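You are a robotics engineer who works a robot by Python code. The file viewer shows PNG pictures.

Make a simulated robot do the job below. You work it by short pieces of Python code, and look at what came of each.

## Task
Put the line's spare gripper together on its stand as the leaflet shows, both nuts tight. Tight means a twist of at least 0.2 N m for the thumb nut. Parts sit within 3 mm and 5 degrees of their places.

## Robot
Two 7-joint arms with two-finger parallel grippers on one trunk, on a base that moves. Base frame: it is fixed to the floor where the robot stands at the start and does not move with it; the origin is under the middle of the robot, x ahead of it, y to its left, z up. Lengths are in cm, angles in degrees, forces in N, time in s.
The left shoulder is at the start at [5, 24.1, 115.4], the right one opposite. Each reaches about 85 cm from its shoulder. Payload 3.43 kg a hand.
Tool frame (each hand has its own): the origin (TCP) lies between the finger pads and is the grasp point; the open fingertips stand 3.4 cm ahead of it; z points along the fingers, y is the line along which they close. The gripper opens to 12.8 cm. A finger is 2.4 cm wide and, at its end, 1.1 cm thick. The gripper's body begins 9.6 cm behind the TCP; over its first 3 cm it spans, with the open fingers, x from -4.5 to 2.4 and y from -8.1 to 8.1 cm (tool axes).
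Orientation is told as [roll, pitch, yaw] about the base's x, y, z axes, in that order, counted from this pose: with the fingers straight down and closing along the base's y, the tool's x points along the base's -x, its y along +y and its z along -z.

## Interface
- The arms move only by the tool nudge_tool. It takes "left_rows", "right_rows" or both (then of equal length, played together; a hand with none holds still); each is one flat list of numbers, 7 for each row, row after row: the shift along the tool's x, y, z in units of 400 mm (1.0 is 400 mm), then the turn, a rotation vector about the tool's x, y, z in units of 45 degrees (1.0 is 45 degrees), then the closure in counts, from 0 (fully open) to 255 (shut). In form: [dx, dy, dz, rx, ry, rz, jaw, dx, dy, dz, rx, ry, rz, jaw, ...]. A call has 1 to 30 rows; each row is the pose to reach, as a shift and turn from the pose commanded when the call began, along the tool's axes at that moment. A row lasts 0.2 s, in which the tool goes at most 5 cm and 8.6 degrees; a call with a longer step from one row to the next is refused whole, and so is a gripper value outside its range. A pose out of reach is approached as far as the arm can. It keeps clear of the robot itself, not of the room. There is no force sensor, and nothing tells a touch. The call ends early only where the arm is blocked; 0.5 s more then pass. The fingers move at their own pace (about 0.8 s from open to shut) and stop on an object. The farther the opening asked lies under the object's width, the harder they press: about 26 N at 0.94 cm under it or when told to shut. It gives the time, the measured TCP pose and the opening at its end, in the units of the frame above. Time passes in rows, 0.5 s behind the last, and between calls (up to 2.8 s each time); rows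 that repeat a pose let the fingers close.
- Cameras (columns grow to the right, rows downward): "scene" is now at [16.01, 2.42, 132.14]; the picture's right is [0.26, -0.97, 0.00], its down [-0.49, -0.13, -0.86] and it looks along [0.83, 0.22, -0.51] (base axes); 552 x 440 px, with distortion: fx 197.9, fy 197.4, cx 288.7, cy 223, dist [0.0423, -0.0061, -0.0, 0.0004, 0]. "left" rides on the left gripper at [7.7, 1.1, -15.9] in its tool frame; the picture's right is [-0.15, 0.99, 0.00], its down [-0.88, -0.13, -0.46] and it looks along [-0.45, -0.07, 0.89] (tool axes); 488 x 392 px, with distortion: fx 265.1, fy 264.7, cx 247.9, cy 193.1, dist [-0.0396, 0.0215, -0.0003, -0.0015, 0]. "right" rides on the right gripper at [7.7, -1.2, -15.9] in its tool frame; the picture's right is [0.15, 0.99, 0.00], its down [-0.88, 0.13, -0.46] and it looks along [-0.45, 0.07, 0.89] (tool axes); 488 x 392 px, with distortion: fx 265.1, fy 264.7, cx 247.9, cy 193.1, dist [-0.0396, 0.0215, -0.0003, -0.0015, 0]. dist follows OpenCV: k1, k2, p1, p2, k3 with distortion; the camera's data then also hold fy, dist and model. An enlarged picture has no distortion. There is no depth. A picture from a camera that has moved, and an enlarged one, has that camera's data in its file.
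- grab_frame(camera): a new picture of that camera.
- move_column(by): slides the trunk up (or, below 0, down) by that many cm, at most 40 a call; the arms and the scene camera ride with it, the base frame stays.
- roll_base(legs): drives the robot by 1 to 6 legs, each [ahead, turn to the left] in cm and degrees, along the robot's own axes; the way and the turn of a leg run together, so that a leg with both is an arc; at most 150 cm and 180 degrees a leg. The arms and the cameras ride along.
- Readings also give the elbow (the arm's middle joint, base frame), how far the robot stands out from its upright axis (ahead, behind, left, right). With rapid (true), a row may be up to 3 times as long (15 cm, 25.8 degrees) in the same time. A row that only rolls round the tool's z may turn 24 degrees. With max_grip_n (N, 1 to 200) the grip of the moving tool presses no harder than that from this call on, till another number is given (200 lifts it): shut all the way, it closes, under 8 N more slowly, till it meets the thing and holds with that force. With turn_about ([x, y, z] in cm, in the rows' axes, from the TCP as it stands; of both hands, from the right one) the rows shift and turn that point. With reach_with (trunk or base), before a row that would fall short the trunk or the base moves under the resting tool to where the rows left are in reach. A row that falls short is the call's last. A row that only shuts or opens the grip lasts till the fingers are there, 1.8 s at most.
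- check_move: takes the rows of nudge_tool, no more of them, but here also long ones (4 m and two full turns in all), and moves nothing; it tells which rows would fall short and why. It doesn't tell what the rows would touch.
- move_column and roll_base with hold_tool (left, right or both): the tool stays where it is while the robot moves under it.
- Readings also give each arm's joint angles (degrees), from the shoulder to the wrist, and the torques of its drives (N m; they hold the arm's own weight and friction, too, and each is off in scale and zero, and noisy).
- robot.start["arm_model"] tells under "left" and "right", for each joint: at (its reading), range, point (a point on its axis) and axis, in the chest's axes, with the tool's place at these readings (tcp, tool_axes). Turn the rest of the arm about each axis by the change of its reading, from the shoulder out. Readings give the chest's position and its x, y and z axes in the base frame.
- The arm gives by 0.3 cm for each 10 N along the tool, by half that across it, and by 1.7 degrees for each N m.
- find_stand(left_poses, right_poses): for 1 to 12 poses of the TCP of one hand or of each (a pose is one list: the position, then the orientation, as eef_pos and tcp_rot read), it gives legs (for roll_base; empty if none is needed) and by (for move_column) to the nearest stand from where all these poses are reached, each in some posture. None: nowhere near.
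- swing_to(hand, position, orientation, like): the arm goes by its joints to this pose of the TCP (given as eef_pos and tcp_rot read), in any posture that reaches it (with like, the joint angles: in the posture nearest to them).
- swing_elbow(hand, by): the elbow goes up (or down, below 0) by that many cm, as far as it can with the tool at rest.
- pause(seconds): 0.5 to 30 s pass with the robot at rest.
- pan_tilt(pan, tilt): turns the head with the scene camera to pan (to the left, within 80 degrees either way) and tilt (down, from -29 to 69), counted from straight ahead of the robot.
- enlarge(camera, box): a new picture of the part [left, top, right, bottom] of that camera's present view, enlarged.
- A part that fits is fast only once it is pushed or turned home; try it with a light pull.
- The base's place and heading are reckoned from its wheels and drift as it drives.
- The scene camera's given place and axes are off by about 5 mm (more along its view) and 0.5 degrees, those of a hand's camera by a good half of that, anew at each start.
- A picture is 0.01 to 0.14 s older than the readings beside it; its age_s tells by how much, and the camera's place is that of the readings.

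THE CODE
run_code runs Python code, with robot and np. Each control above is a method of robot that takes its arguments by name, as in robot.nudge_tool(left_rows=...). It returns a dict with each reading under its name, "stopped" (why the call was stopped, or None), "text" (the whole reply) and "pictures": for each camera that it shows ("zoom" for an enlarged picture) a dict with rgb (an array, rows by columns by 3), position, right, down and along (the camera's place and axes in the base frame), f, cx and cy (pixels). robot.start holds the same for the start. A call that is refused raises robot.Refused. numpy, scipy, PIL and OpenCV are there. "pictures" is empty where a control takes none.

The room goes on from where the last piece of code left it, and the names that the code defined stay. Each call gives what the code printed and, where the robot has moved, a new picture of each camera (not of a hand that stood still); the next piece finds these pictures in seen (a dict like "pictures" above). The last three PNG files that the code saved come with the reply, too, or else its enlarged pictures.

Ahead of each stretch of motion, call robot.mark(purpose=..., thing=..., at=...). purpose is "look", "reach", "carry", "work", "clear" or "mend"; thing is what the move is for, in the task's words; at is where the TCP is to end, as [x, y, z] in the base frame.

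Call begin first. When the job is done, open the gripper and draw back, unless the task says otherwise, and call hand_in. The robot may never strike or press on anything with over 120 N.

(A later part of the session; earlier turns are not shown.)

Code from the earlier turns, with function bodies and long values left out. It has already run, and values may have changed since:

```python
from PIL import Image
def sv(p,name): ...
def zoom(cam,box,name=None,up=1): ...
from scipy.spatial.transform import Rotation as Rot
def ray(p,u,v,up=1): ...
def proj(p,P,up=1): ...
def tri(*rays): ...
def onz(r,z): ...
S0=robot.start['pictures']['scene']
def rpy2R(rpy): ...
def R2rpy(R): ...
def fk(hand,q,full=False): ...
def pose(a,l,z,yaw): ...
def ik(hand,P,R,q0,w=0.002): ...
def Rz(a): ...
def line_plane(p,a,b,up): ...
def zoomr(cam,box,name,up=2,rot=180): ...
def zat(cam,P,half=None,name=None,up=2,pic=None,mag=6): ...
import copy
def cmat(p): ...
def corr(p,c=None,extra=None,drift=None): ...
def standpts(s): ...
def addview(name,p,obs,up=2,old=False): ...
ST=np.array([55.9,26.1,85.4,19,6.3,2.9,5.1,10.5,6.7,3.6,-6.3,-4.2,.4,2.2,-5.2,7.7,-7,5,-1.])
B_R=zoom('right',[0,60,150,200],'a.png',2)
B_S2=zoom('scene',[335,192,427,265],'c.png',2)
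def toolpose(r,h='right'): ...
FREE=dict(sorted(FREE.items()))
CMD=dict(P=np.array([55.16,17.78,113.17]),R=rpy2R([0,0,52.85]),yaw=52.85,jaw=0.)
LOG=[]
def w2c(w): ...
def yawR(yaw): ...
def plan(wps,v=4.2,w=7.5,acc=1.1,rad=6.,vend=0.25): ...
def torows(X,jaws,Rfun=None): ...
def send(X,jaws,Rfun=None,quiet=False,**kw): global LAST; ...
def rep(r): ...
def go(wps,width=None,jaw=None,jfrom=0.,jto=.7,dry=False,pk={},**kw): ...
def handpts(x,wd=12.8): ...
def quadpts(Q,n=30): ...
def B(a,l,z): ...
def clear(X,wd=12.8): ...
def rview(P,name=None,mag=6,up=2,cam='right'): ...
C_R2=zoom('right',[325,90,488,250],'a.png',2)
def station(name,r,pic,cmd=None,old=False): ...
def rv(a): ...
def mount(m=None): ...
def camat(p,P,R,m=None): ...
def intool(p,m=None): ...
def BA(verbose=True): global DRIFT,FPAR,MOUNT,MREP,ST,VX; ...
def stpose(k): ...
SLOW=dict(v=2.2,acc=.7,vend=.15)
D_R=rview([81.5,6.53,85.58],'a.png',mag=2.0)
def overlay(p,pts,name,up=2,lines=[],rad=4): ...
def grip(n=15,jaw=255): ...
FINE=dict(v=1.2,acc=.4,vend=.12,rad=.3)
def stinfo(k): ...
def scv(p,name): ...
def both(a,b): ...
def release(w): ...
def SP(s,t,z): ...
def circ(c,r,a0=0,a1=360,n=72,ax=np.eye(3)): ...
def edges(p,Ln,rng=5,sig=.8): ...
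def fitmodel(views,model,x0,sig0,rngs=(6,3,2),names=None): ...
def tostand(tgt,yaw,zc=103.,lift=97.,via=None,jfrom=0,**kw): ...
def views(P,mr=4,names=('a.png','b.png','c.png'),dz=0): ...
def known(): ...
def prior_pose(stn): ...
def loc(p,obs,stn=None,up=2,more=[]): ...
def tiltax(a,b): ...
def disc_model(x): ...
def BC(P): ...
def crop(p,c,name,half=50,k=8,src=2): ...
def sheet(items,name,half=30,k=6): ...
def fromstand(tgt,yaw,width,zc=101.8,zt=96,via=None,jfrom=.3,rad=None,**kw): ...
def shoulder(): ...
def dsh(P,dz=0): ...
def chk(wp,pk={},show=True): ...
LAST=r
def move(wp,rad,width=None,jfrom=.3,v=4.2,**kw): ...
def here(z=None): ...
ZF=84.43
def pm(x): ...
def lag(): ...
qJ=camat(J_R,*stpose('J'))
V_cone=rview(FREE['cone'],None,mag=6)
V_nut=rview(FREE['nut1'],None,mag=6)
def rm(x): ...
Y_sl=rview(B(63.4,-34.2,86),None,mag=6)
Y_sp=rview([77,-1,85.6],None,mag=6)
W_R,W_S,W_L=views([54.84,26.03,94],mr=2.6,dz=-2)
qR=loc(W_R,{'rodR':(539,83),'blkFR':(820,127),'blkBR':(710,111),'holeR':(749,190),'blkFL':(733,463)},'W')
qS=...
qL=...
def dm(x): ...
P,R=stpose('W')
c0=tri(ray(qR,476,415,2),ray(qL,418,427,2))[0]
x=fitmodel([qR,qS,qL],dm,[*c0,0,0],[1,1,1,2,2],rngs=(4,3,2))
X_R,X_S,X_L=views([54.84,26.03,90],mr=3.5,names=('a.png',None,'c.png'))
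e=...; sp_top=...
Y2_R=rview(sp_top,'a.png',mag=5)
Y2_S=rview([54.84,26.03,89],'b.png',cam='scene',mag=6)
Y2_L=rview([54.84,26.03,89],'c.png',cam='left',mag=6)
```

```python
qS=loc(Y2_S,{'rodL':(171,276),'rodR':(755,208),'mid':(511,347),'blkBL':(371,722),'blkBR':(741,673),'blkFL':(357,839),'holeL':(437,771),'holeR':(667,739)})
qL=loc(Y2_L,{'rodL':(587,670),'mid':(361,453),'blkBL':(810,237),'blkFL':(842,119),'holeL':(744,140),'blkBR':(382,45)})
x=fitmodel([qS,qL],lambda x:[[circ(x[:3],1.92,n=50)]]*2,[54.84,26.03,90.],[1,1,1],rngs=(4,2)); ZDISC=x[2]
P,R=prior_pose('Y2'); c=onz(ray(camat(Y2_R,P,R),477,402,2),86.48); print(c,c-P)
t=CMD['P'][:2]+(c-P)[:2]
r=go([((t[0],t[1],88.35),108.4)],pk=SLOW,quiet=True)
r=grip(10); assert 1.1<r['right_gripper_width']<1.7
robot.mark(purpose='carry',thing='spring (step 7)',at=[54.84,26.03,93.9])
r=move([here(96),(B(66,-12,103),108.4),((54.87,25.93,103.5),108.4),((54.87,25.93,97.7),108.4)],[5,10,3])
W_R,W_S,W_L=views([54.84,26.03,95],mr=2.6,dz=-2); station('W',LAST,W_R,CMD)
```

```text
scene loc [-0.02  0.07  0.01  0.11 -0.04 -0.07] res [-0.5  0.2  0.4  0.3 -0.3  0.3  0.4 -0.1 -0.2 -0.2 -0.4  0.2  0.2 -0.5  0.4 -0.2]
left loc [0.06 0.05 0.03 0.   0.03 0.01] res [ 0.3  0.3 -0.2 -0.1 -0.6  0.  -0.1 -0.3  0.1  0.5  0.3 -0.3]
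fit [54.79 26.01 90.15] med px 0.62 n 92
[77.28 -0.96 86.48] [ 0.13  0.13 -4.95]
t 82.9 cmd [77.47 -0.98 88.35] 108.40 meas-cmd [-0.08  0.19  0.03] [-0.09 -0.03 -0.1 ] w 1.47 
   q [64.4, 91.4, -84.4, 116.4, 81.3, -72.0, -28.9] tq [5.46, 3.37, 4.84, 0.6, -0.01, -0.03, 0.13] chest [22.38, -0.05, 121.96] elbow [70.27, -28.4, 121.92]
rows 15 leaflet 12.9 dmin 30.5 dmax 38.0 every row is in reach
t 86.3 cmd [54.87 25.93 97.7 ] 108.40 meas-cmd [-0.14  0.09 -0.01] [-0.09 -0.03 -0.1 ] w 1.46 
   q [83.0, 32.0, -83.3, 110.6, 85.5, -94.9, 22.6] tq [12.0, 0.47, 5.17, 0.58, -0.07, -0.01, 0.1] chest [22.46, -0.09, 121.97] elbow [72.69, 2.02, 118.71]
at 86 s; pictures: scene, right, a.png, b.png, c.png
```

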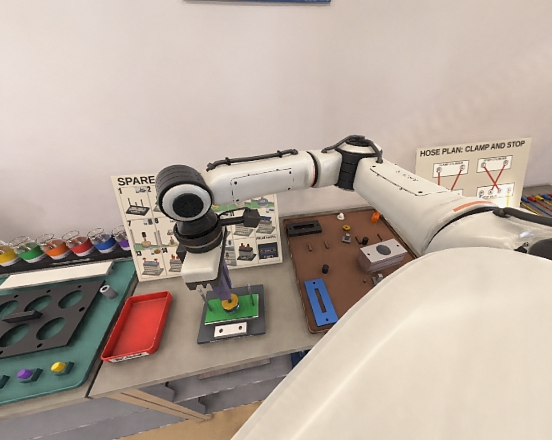

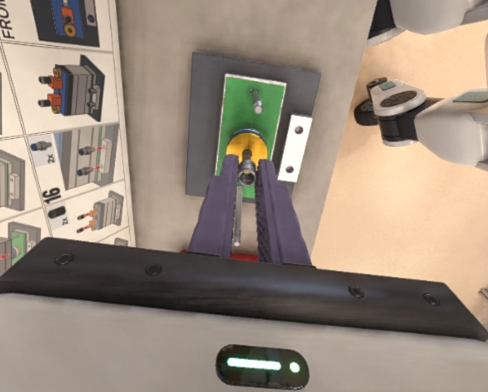

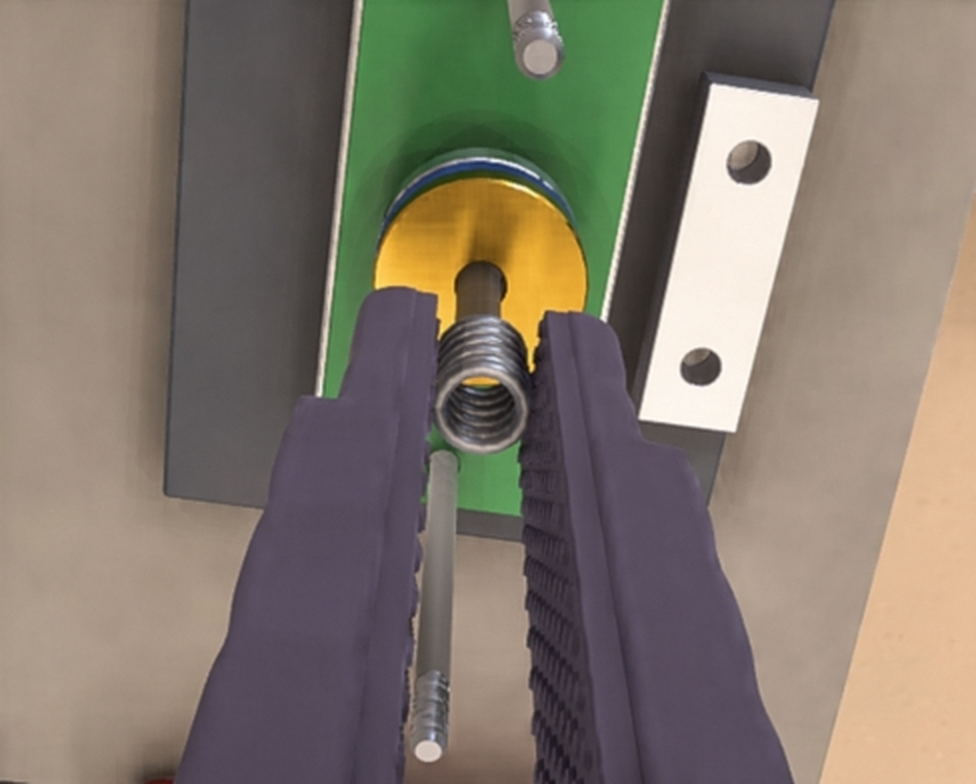

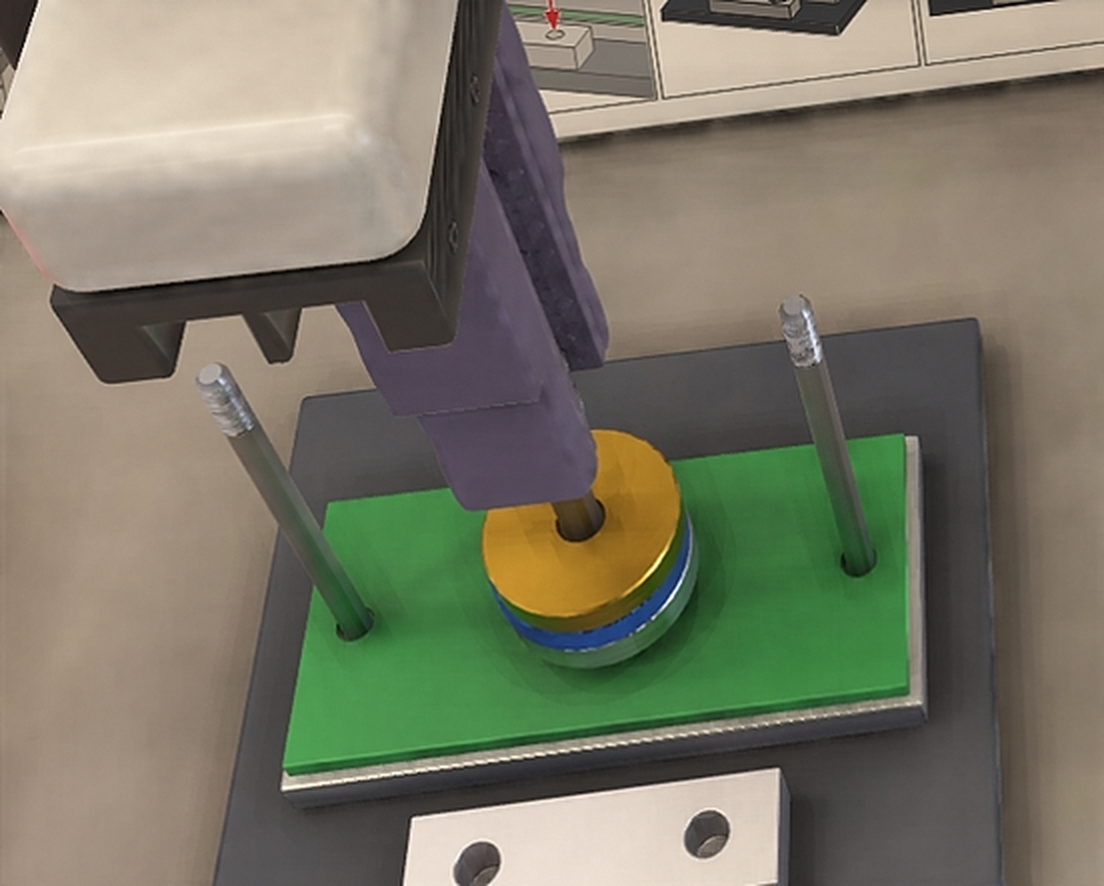

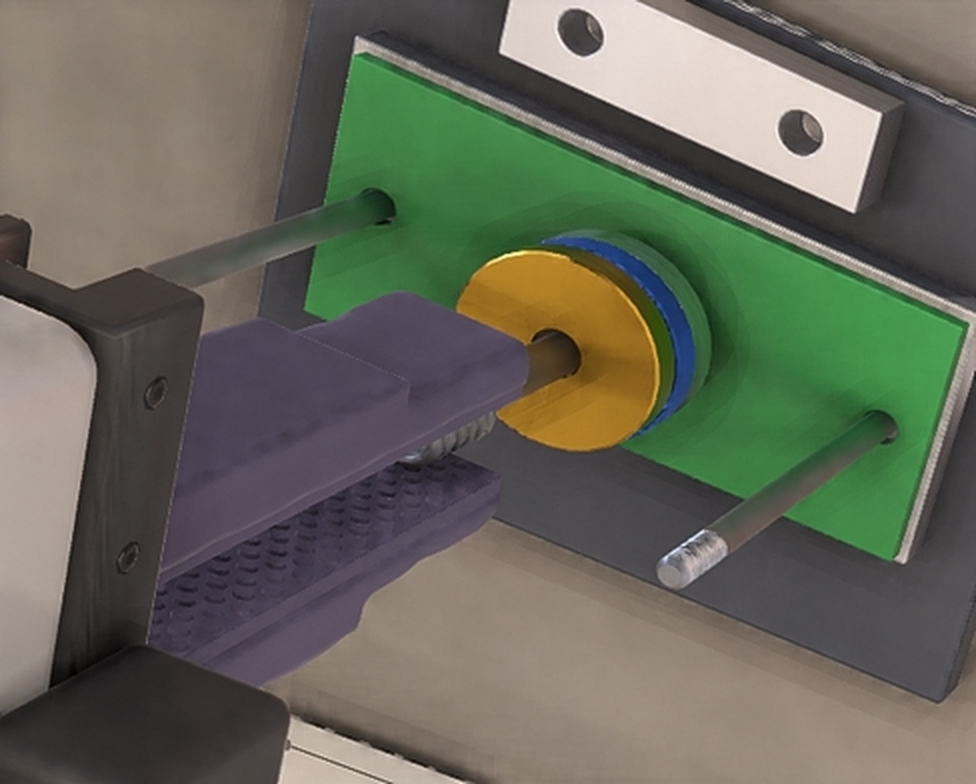

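```python
qR=loc(W_R,{'rodR':(540,56),'rodL':(428,750),'blkFR':(819,99),'blkBR':(711,83),'holeR':(748,161),'holeL':(700,366),'blkFL':(735,432)},'W')
P,R=stpose('W'); c=onz(ray(qR,482,409,2),P[2]-1.88); print(c-standpts(ST)['mid'],R.T@(c-P))
W_R2=rview(c,None,mag=6); q=qR['mk'](W_R2)
overlay(q,[c],'a.png',lines=[circ(c,.73),circ(c,.48),circ(c-[0,0,1.95],.73,-160,20)])
```

```text
right loc [ 0.03 -0.01 -0.    0.01  0.05 -0.02] res [-0.2 -0.2 -0.1 -0.  -0.1  0.2  0.1 -0.1  0.4  0.4  0.2  0.1 -0.3 -0.4]
W true [54.8  26.02 97.69] true-cmd [-0.07  0.09 -0.01] [-0.07  0.02 -0.14]
[-0.03 -0.1   2.74] [0.09 0.01 1.88]
at 86 s; pictures: a.png
```

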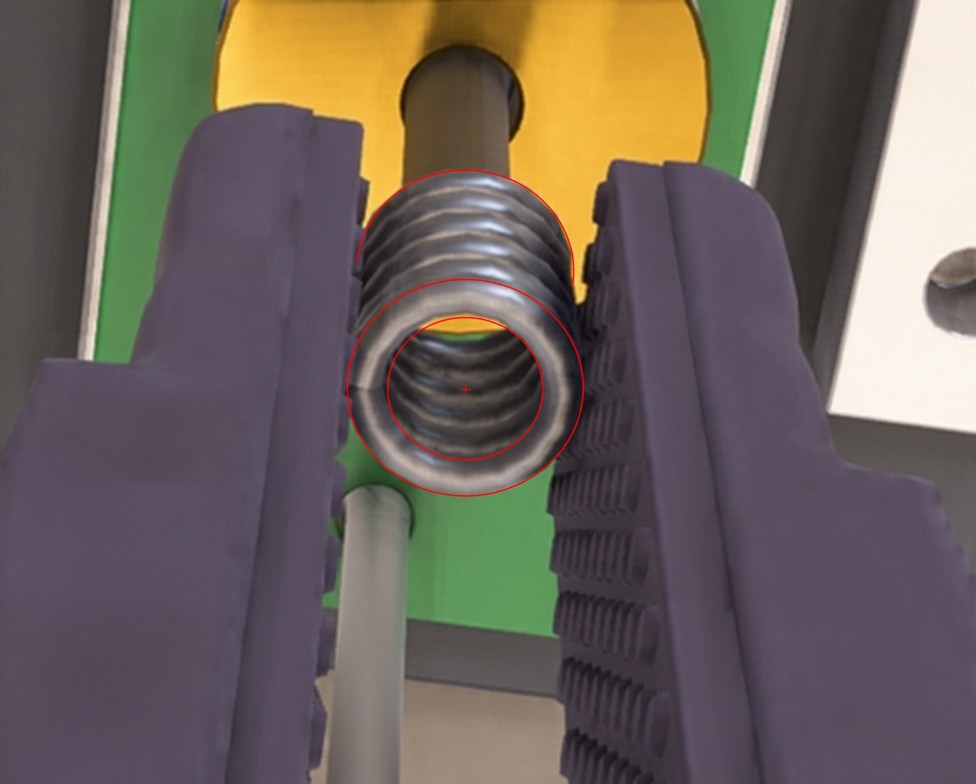

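```python
r=go([((54.89,26.02,97.3),108.4),((54.89,26.02,95.9),108.4)],pk=FINE); assert lag()<.35
r=go([((54.88,26.02,93.97),108.4)],pk=dict(v=1.,acc=.4,vend=.12))
X_R,X_S,X_L=views([54.84,26.03,91.5],mr=4,names=('a.png',None,'c.png')); station('X',LAST,X_R,CMD)
Image.fromarray(np.hstack([V_cone['rgb'],V_nut['rgb']])).resize((1464,588),Image.LANCZOS).save('b.png')
```

```text
t 87.4 cmd [54.89 26.02 95.9 ] 108.40 meas-cmd [ 0.    0.13 -0.08] [-0.09 -0.03 -0.1 ] w 1.46 
   q [81.1, 32.0, -84.5, 110.1, 83.3, -93.4, 22.2] tq [12.24, 0.7, 5.53, 0.57, -0.06, 0.01, 0.07] chest [22.46, -0.09, 121.97] elbow [72.7, 2.11, 118.09]
t 88.5 cmd [54.88 26.02 93.97] 108.40 meas-cmd [-0.01  0.09  0.06] [-0.09 -0.03 -0.1 ] w 1.47 
   q [79.3, 31.9, -85.7, 109.7, 81.0, -91.8, 21.8] tq [11.16, 0.37, 4.81, 0.57, -0.05, 0.11, 0.06] chest [22.45, -0.11, 121.98] elbow [73.02, 1.95, 116.99]
at 88 s; pictures: scene, right, a.png, c.png, b.png
```

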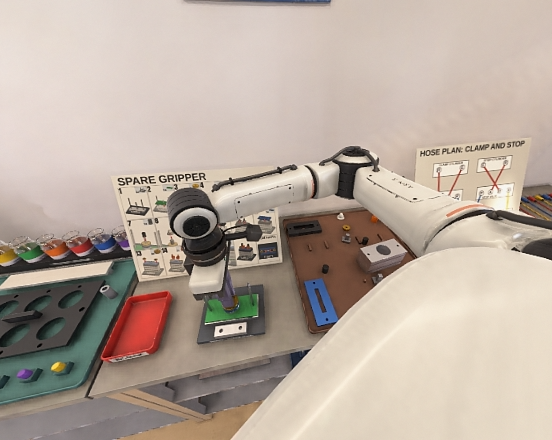

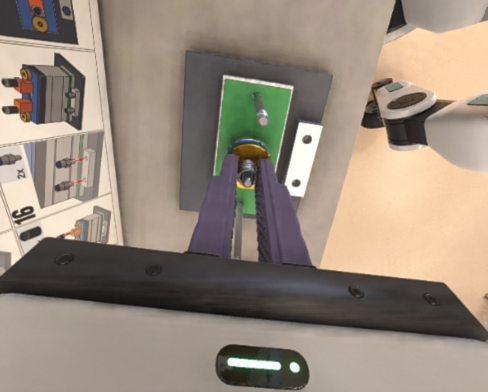

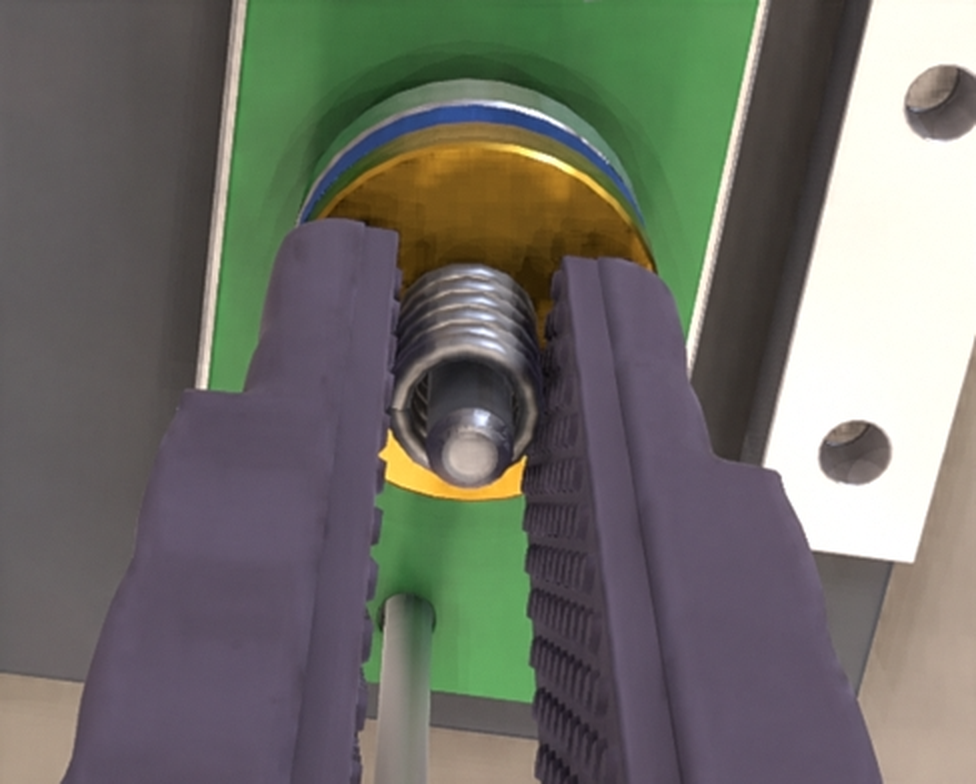

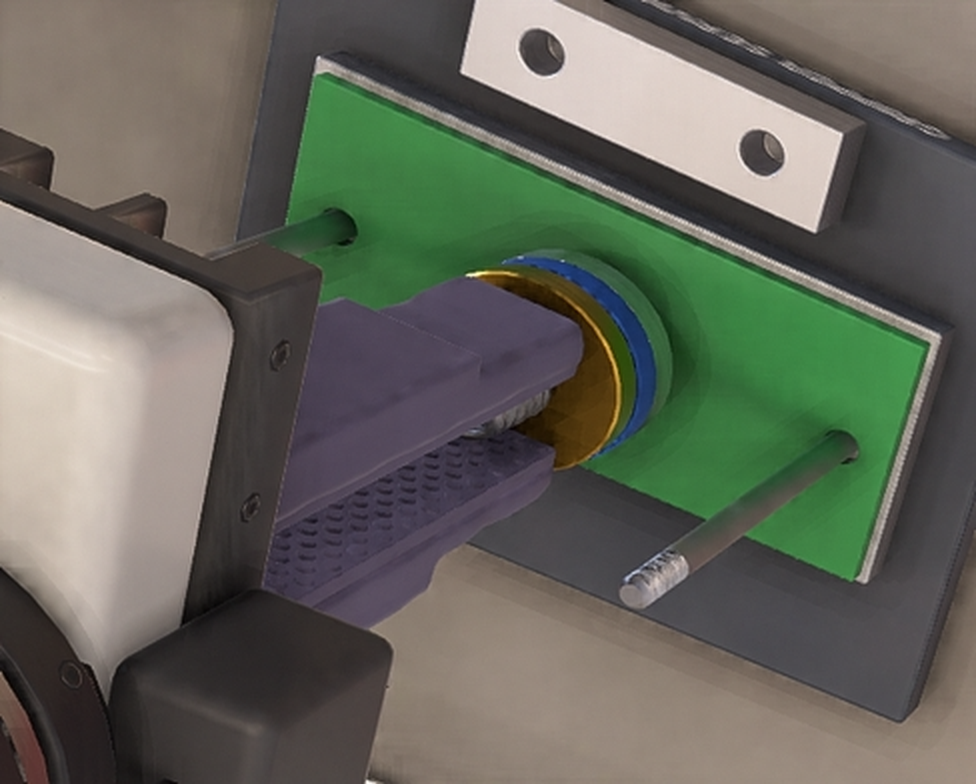

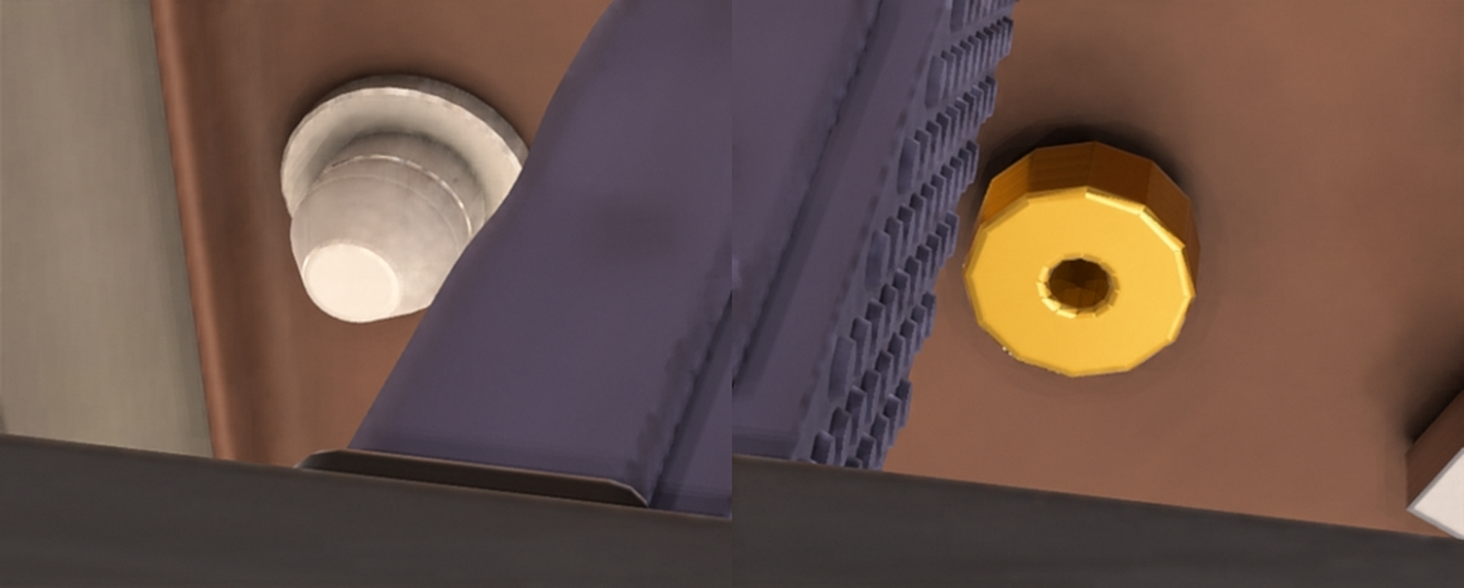

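```python
for uv in [(125,50),(145,400),(160,630)]: print(BC(onz(ray(qJ,*uv,2),84.1)))
for uv in [(275,100),(275,400)]: print('rim',BC(onz(ray(qJ,*uv,2),85.1)))
Sx=robot.grab_frame(camera='scene')['pictures']['scene']; Sx['cam']='scene'
print('sign',[(BC(a),e) for a,e in [tri(ray(corr(Sx),330,3),ray(corr(S0,drift=DRIFT),337,66))]])
qV=camat(V_cone,*prior_pose('V')); print(tri(ray(qV,351,283,1.5),ray(qJ,359,634,2),ray(scv(B_S2,'B_S'),123,94,2)))
zoom('scene',[270,170,440,250],'a.png',2); zoom('left',[0,90,130,215],'b.png',2);0
```

```text
[ 98.55 -45.03  84.1 ]
[ 98.25 -37.48  84.1 ]
[ 97.94 -31.05  84.1 ]
rim [ 95.29 -44.59  85.1 ]
rim [ 95.03 -38.28  85.1 ]
sign [(array([102.  , -23.25, 142.29]), [0.082, 0.082])]
(array([98.39, -1.3 , 86.54]), [0.065, 0.061, 0.012])
at 88 s; pictures: a.png, b.png
```

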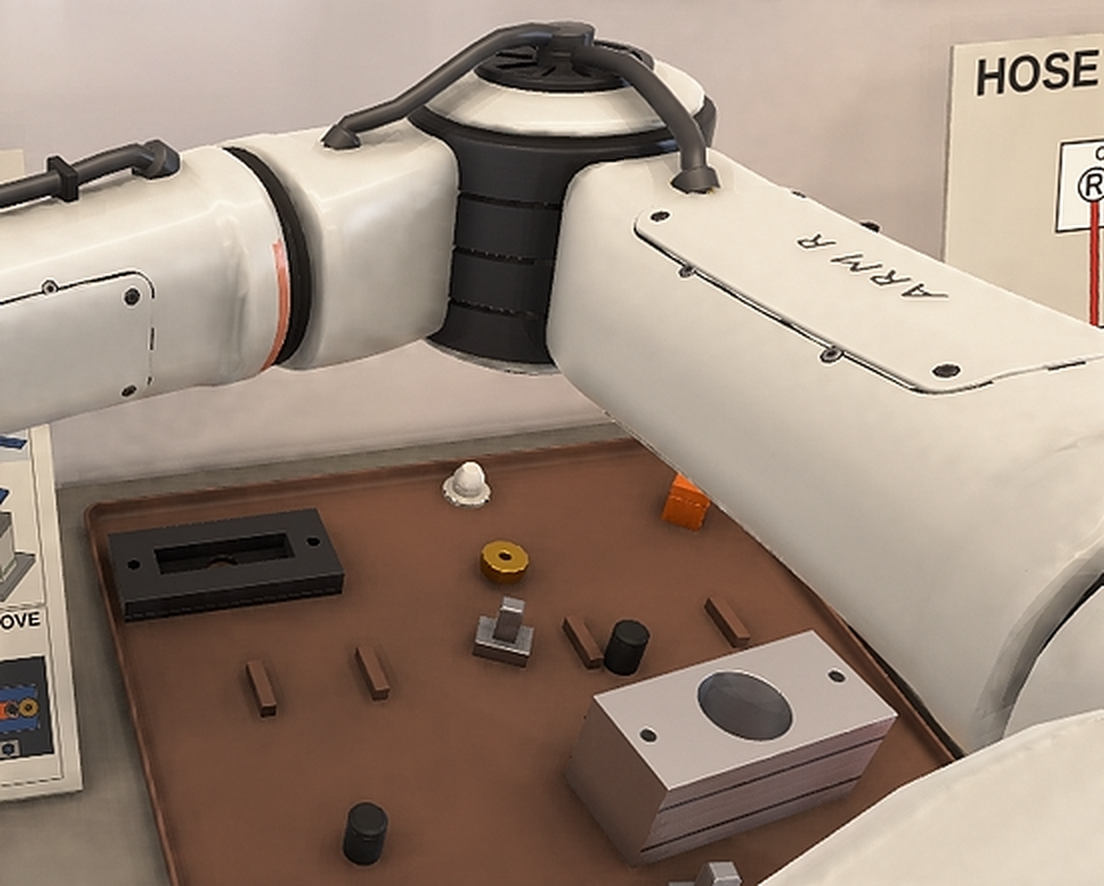

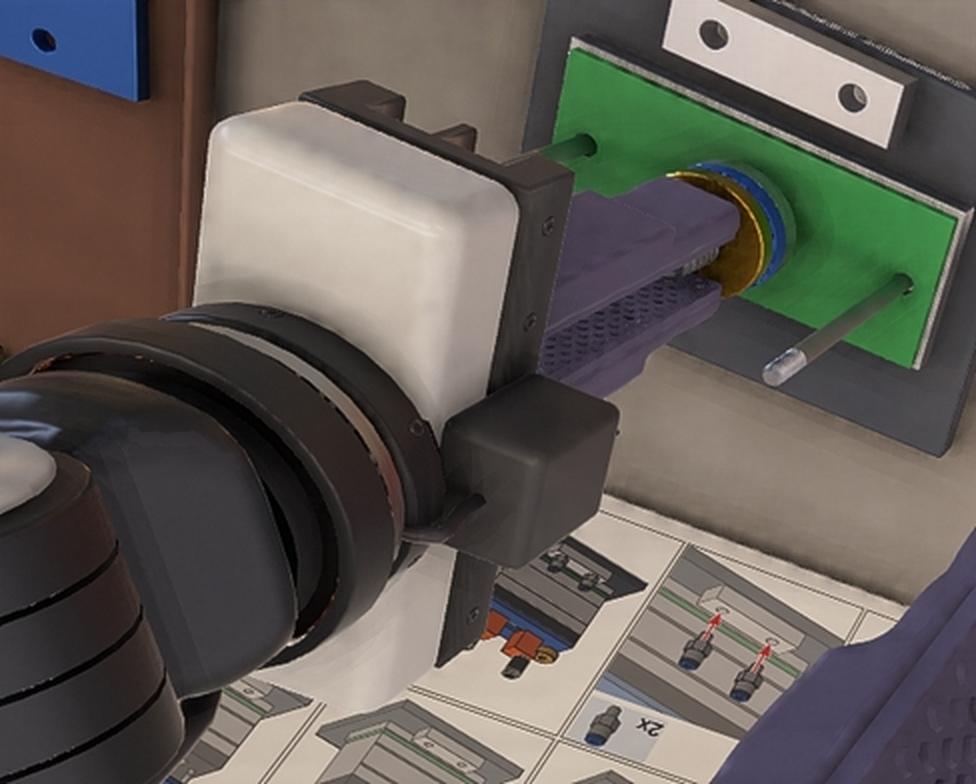

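```python
CMD['tilt']=0.
def XR(x): return yawR(x[3])@rv([0,x[4] if len(x)>4 else 0.,0])
def plan(wps,v=4.2,w=7.5,acc=1.1,rad=6.,vend=0.25):
    W=[np.r_[CMD['P'],CMD['yaw'],CMD['tilt']]]
    for a in wps: W.append(np.r_[np.array(a[0],float),a[1],a[2] if len(a)>2 else W[-1][4]])
    sc=np.array([1,1,1,v/w,v/w]); rads=rad if np.ndim(rad) else [rad]*len(W)
    D=[W[0]]
    for i in range(1,len(W)-1):
        a,b,c=W[i-1],W[i],W[i+1]; la=np.linalg.norm((b-a)*sc)+1e-9; lc=np.linalg.norm((c-b)*sc)+1e-9; r=rads[i-1]
        p0=b+(a-b)*min(r/la,1. if i==1 else .5); p2=b+(c-b)*min(r/lc,1. if i==len(W)-2 else .5)
        D+=list(np.linspace(D[-1],p0,40)[1:])
        D+=[(1-t)**2*p0+2*t*(1-t)*b+t*t*p2 for t in np.linspace(0,1,40)[1:]]
    D+=list(np.linspace(D[-1],W[-1],60)[1:]); D=np.array(D)
    dd=np.diff(D,axis=0); ds=np.maximum(np.linalg.norm(dd[:,:3],axis=1),np.linalg.norm(dd[:,3:],axis=1)*v/w)+1e-9
    s=np.r_[0,np.cumsum(ds)]; L=s[-1]
    g=np.linspace(0,L,2000); vv=np.minimum(v,np.minimum(np.sqrt(2*acc*g+vend**2),np.sqrt(2*acc*np.maximum(L-g,0)+vend**2)))
    t=np.r_[0,np.cumsum(np.diff(g)/(.5*(vv[1:]+vv[:-1])))]; N=max(1,int(np.ceil(t[-1])))
    sk=np.interp(np.linspace(0,t[-1],N+1)[1:],t,g)
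    return np.stack([np.interp(sk,s,D[:,j]) for j in range(5)],1)
def torows(X,jaws):
    rows=[]; P0,R0_=CMD['P'],CMD['R']
    for x,j in zip(X,jaws): rows+=list(R0_.T@(x[:3]-P0)/40)+list(np.degrees(Rot.from_matrix(R0_.T@XR(x)).as_rotvec())/45)+[float(j)]
    return [float(a) for a in rows]
def send(X,jaws,quiet=False,**kw):
    global LAST
    X=np.atleast_2d(np.array(X,float)); i=0
    if X.shape[1]==4: X=np.c_[X,np.full(len(X),CMD['tilt'])]
    while i<len(X):
        n=min(30,len(X)-i)
        while n>1 and abs(X[i:i+n,3]-CMD['yaw']).max()>176: n-=1
        r=robot.nudge_tool(right_rows=torows(X[i:i+n],jaws[i:i+n]),**kw); LAST=r; x=X[i+n-1]
        CMD.update(P=x[:3].copy(),yaw=float(x[3]),tilt=float(x[4]),R=XR(x),jaw=float(jaws[i+n-1])); i+=n
        LOG.append(dict(cmd=copy.deepcopy(CMD),r={k:v for k,v in r.items() if k!='pictures'}))
        if r['stopped']: print('STOPPED',r['stopped'],r['text']); raise RuntimeError('stopped')
    if not quiet: rep(r)
    return r
def handpts(x,wd=12.8):
    pts=[(a,b*(wd/2+c),z) for a in(-1.2,1.2) for b in(-1,1) for c,z in((0,3.4),(1.1,3.4),(2.2,-3),(2.2,-9))]
    pts+=[(a,b,z) for a in(-4.5,2.4) for b in(-8.1,-4,0,4,8.1) for z in(-9.6,-12.6,-16)]+[(-8,b,z) for b in(-2,2) for z in(-13,-18)]
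    pts+=[(a,b,z) for a in(6,11) for b in(-4,2) for z in(-14,-21)]+[(6*np.cos(t),6*np.sin(t),z) for t in np.arange(0,6.28,.78) for z in(-18,-24,-29)]
    return x[:3]+np.array(pts)@XR(x).T
eW=np.array([np.cos(np.radians(21.5)),np.sin(np.radians(21.5)),0]); WALL=B(98.25,-37.5,0)@eW
def wallgap(X): return round(min((WALL-handpts(x,6)@eW).min() for x in X),1)
def tcp_for(tip,yaw,tilt): return np.array(tip,float)-XR([0,0,0,yaw,tilt])[:,2]*3.4
cone=np.array([98.37,-1.30,0])
for yw,tl in [(21.5,-10),(21.5,-14),(45,-14),(108,0)]: print(yw,tl,wallgap([np.r_[tcp_for(cone+[0,0,85.1],yw,tl),yw,tl]]))
```

```text
21.5 -10 0.4
21.5 -14 1.7
45 -14 1.1
108 0 -2.9
at 88 s; pictures: none, as the robot has not moved
```

```python
robot.mark(purpose='clear',thing='spring (step 7)',at=[54.8,26,101])
r=release(2.6)
hv=tcp_for(cone+[0,-.08,88.0],21.5,-14)
robot.mark(purpose='reach',thing='white cone (step 8)',at=list(tcp_for(cone+[0,0,85.2],21.5,-14)))
wp=[here(102.5),(B(66,-14,102),70,-6),(hv+[-1.5,-.5,5],21.5,-14),(hv,21.5,-14)]
print(wallgap(plan(wp,rad=[4,14,4])))
r=move(wp,[4,14,4],width=3.2)
Y3_R=rview(cone+[0,0,85.6],'a.png',mag=5); station('Y3',LAST,Y3_R,CMD); print(prior_pose('Y3')[0])
Y3_S=rview(cone+[0,0,87],'b.png',cam='scene',mag=6)
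Y3_L=rview([54.84,26.03,90],'c.png',cam='left',mag=6)
```

```text
1.7
rows 19 leaflet 12.7 dmin 30.6 dmax 54.1 every row is in reach
t 93.6 cmd [97.6  -1.68 91.3 ] 21.50 meas-cmd [-0.04  0.16  0.01] [ 0.14  0.16 -0.25] w 3.16 
   q [66.5, 83.7, -78.1, 81.5, 81.9, -66.1, 31.4] tq [7.39, 3.68, 5.37, -0.06, -0.05, 0.18, 0.06] chest [22.46, 0.01, 122.14] elbow [72.31, -24.89, 120.5]
[97.59 -1.5  91.28]
at 94 s; pictures: scene, right, a.png, b.png, c.png
```

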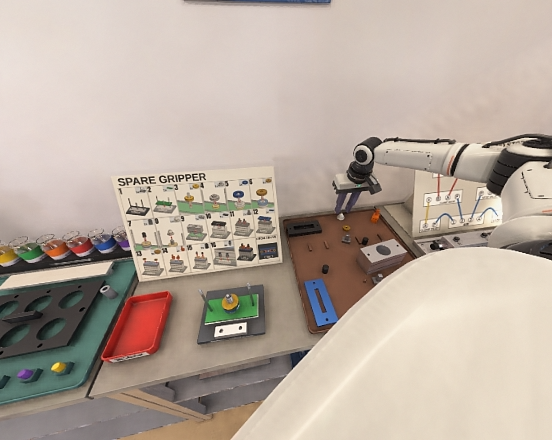

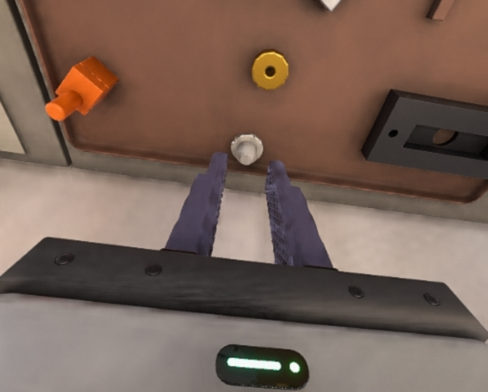

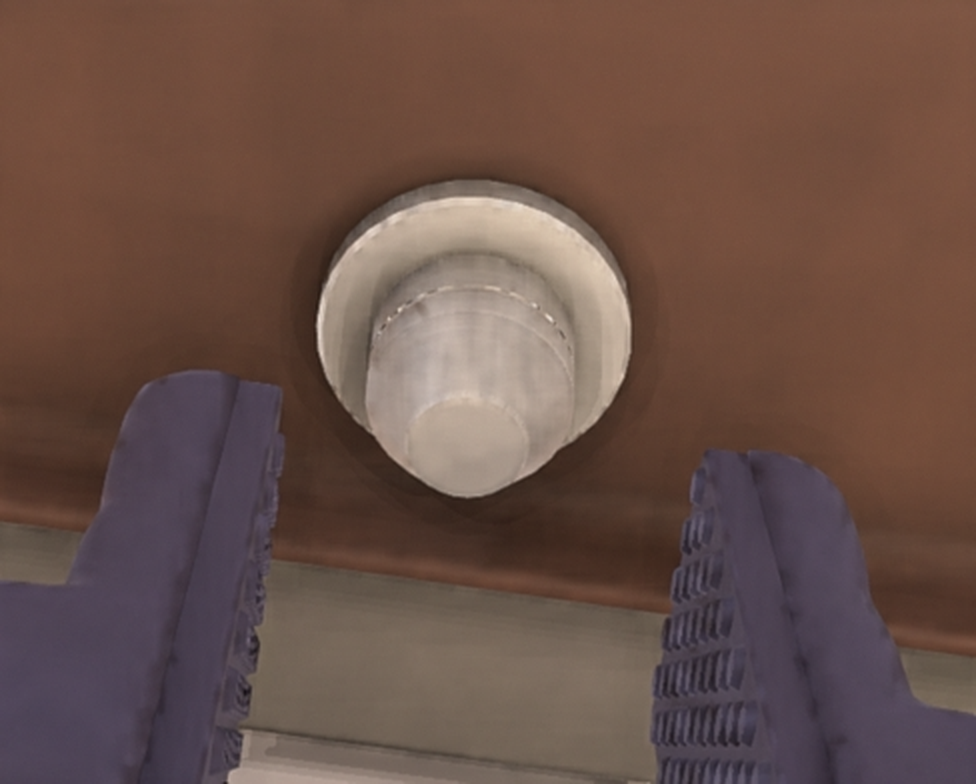

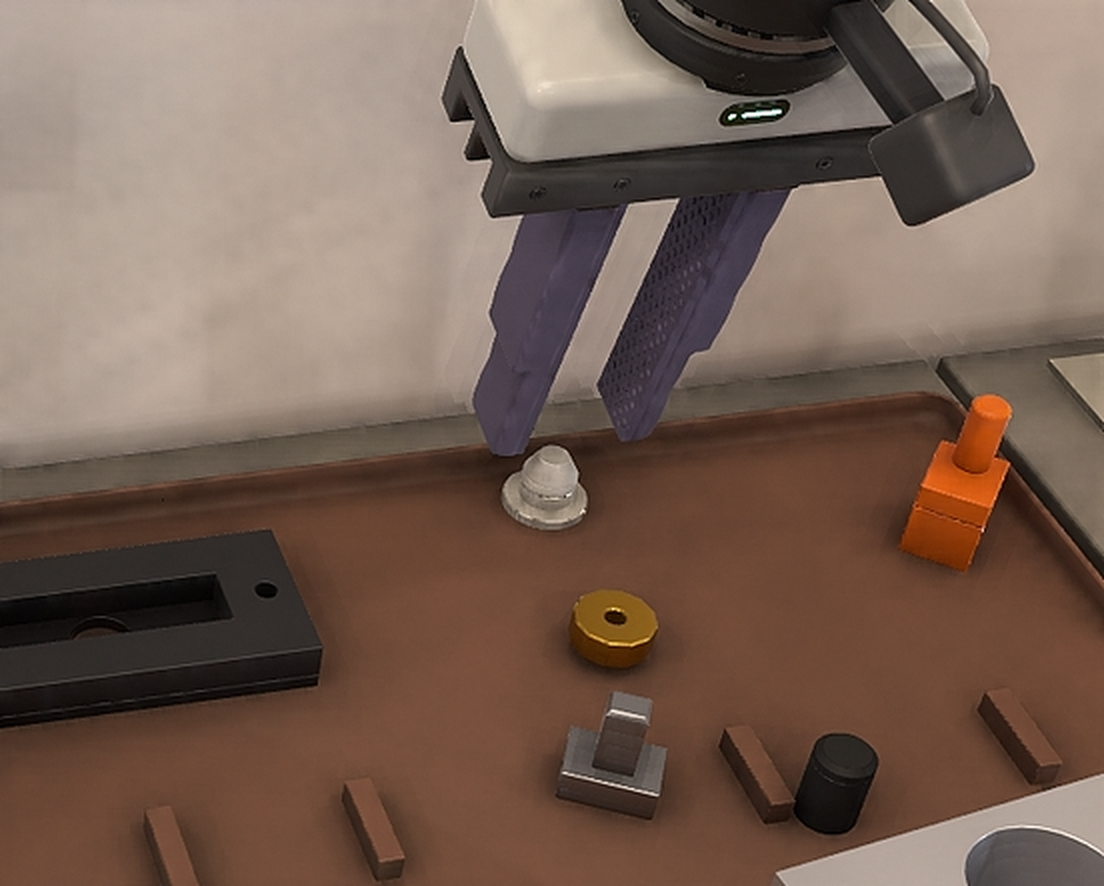

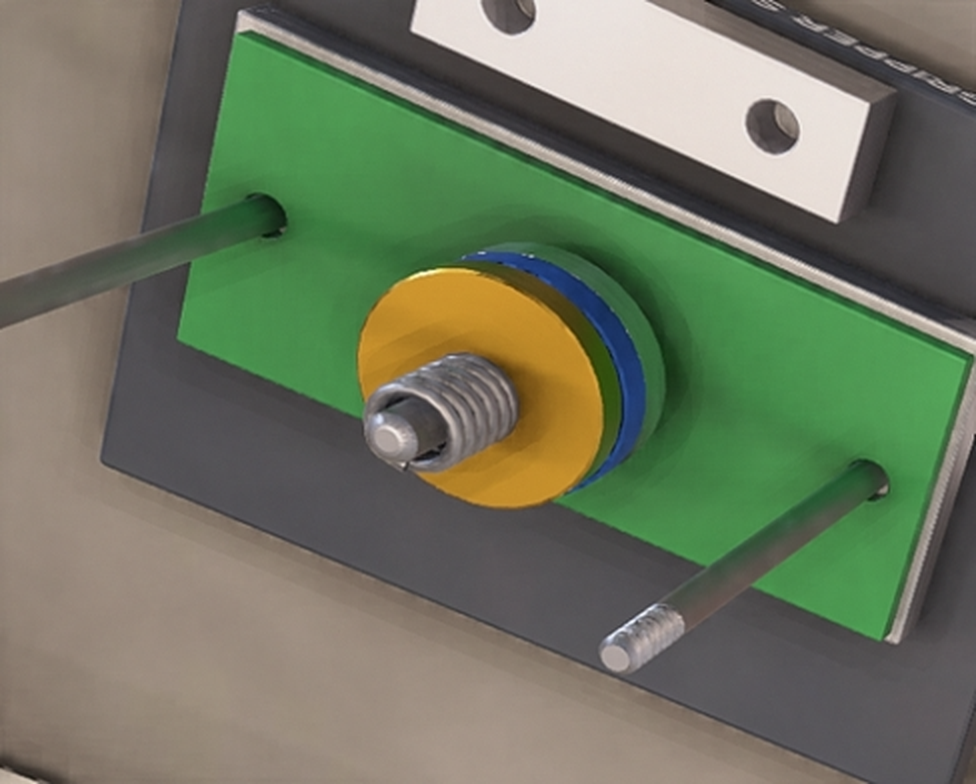

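```python
Y3_g=rview(B(87.7,-17,86),None,mag=3); Y3_f=rview(FREE['fing1']-[0,0,2.5],None,mag=5); Y3_n=rview(FREE['nut1'],None,mag=6)
P,R=prior_pose('Y3'); q=camat(Y3_R,P,R)
c=onz(ray(q,468,445,2),86.54); print(c)
def cm(x):
    c=np.array([x[0],x[1],0]); z=lambda h:c+[0,0,h]
    return [[circ(z(86.54),x[2],n=30),circ(z(x[3]),x[4],90,310,n=40),circ(z(x[5]),x[4],160,245,n=20),circ(z(x[6]),x[7],140,260,n=20)]]
x=fitmodel([q],cm,[c[0],c[1],.48,84.75,1.35,84.45,85.35,.87],[1,1,1,1,1,1,1,.02],rngs=(5,3,2),names=['a.png']); xc=x.copy()
```

```text
[98.3  -1.33 86.54]
fit [98.33 -1.33  0.5  84.8   1.39 84.51 85.33  0.87] med px 0.05 n 94
at 94 s; pictures: a.png
```

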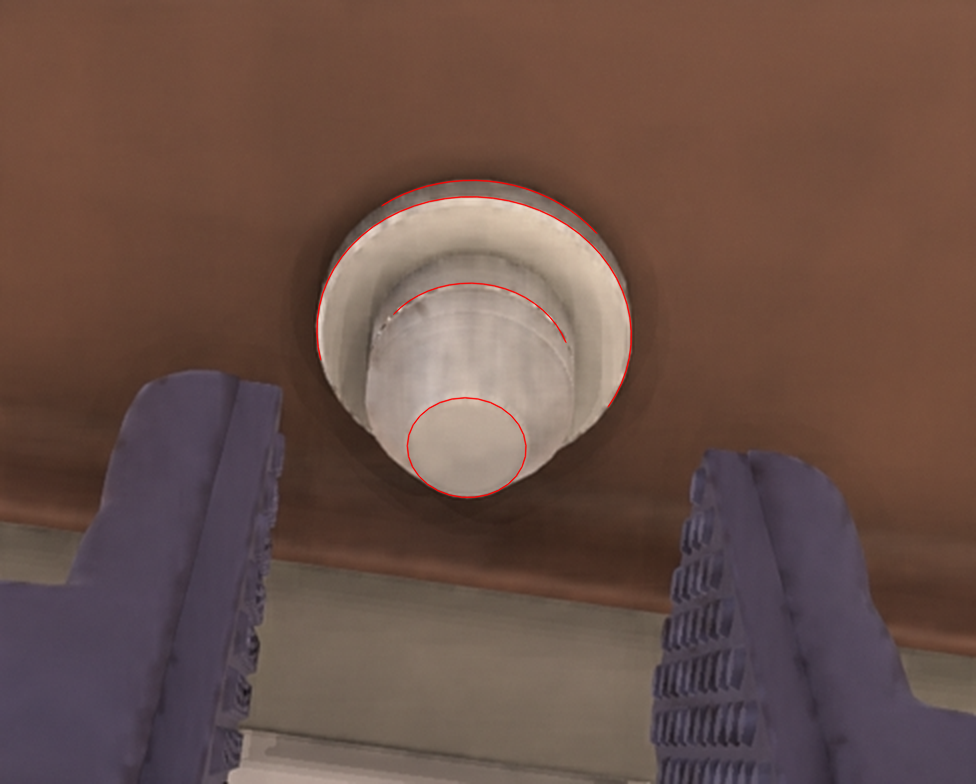

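```python
P,R=prior_pose('Y3'); off=P-CMD['P']
tip=np.array([xc[0],xc[1],85.19])+0.35*eW
t=tcp_for(tip,21.5,-14)-off*[1,1,0]; print(t,off)
r=go([(t,21.5,-14)],pk=SLOW,quiet=True)
r=grip(12); assert 1.5<r['right_gripper_width']<2.0
K_R=rview(cone+[0,0,85.6],None,mag=5); station('K',LAST,K_R,CMD)
cb=XR([0,0,0,21.5,-14]).T@(np.array([xc[0],xc[1],ZF])-(t+off*[1,1,0])); print('cone bottom in tool',cb)
tg=np.array([54.84,26.03,93.07+.7])-XR([0,0,0,108.4,-14])@cb-[-.04,.09,0]
robot.mark(purpose='carry',thing='white cone (step 8)',at=list(tg-[0,0,1.7]))
wp=[(t+[-.7,-.25,8],21.5,-14),(B(67,-14,103),70,-14),(tg*[1,1,0]+[0,0,103.5],108.4,-14),(tg,108.4,-14)]
print(wallgap(plan(wp,rad=[5,14,3])))
r=move(wp,[5,14,3])
W_R,W_S,W_L=views([54.84,26.03,94.5],mr=2.6,dz=-1.5); station('W',LAST,W_R,CMD)
```

```text
[97.91 -1.68 88.49] [-0.01  0.18 -0.02]
t 96.0 cmd [97.91 -1.68 88.49] 21.50 meas-cmd [-0.12  0.15  0.06] [ 0.14  0.16 -0.15] w 1.72 
   q [63.5, 82.1, -79.4, 79.4, 82.0, -61.8, 31.3] tq [7.98, 4.66, 5.59, 0.08, -0.13, 0.14, 0.1] chest [22.47, 0.01, 122.14] elbow [72.31, -24.43, 119.79]
cone bottom in tool [0.52 0.   4.05]
1.5
rows 19 leaflet 12.3 dmin 31.4 dmax 54.6 every row is in reach
t 100.3 cmd [55.03 25.49 97.83] 108.40 meas-cmd [-0.03  0.09  0.13] [-0.16  0.15  0.25] w 1.72 
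   q [75.7, 42.7, -76.2, 121.8, 78.2, -85.9, 21.4] tq [11.01, 0.19, 4.99, 0.7, -0.2, 0.14, 0.13] chest [22.47, -0.13, 121.86] elbow [74.3, -3.84, 116.52]
at 100 s; pictures: scene, right, a.png, b.png, c.png
```

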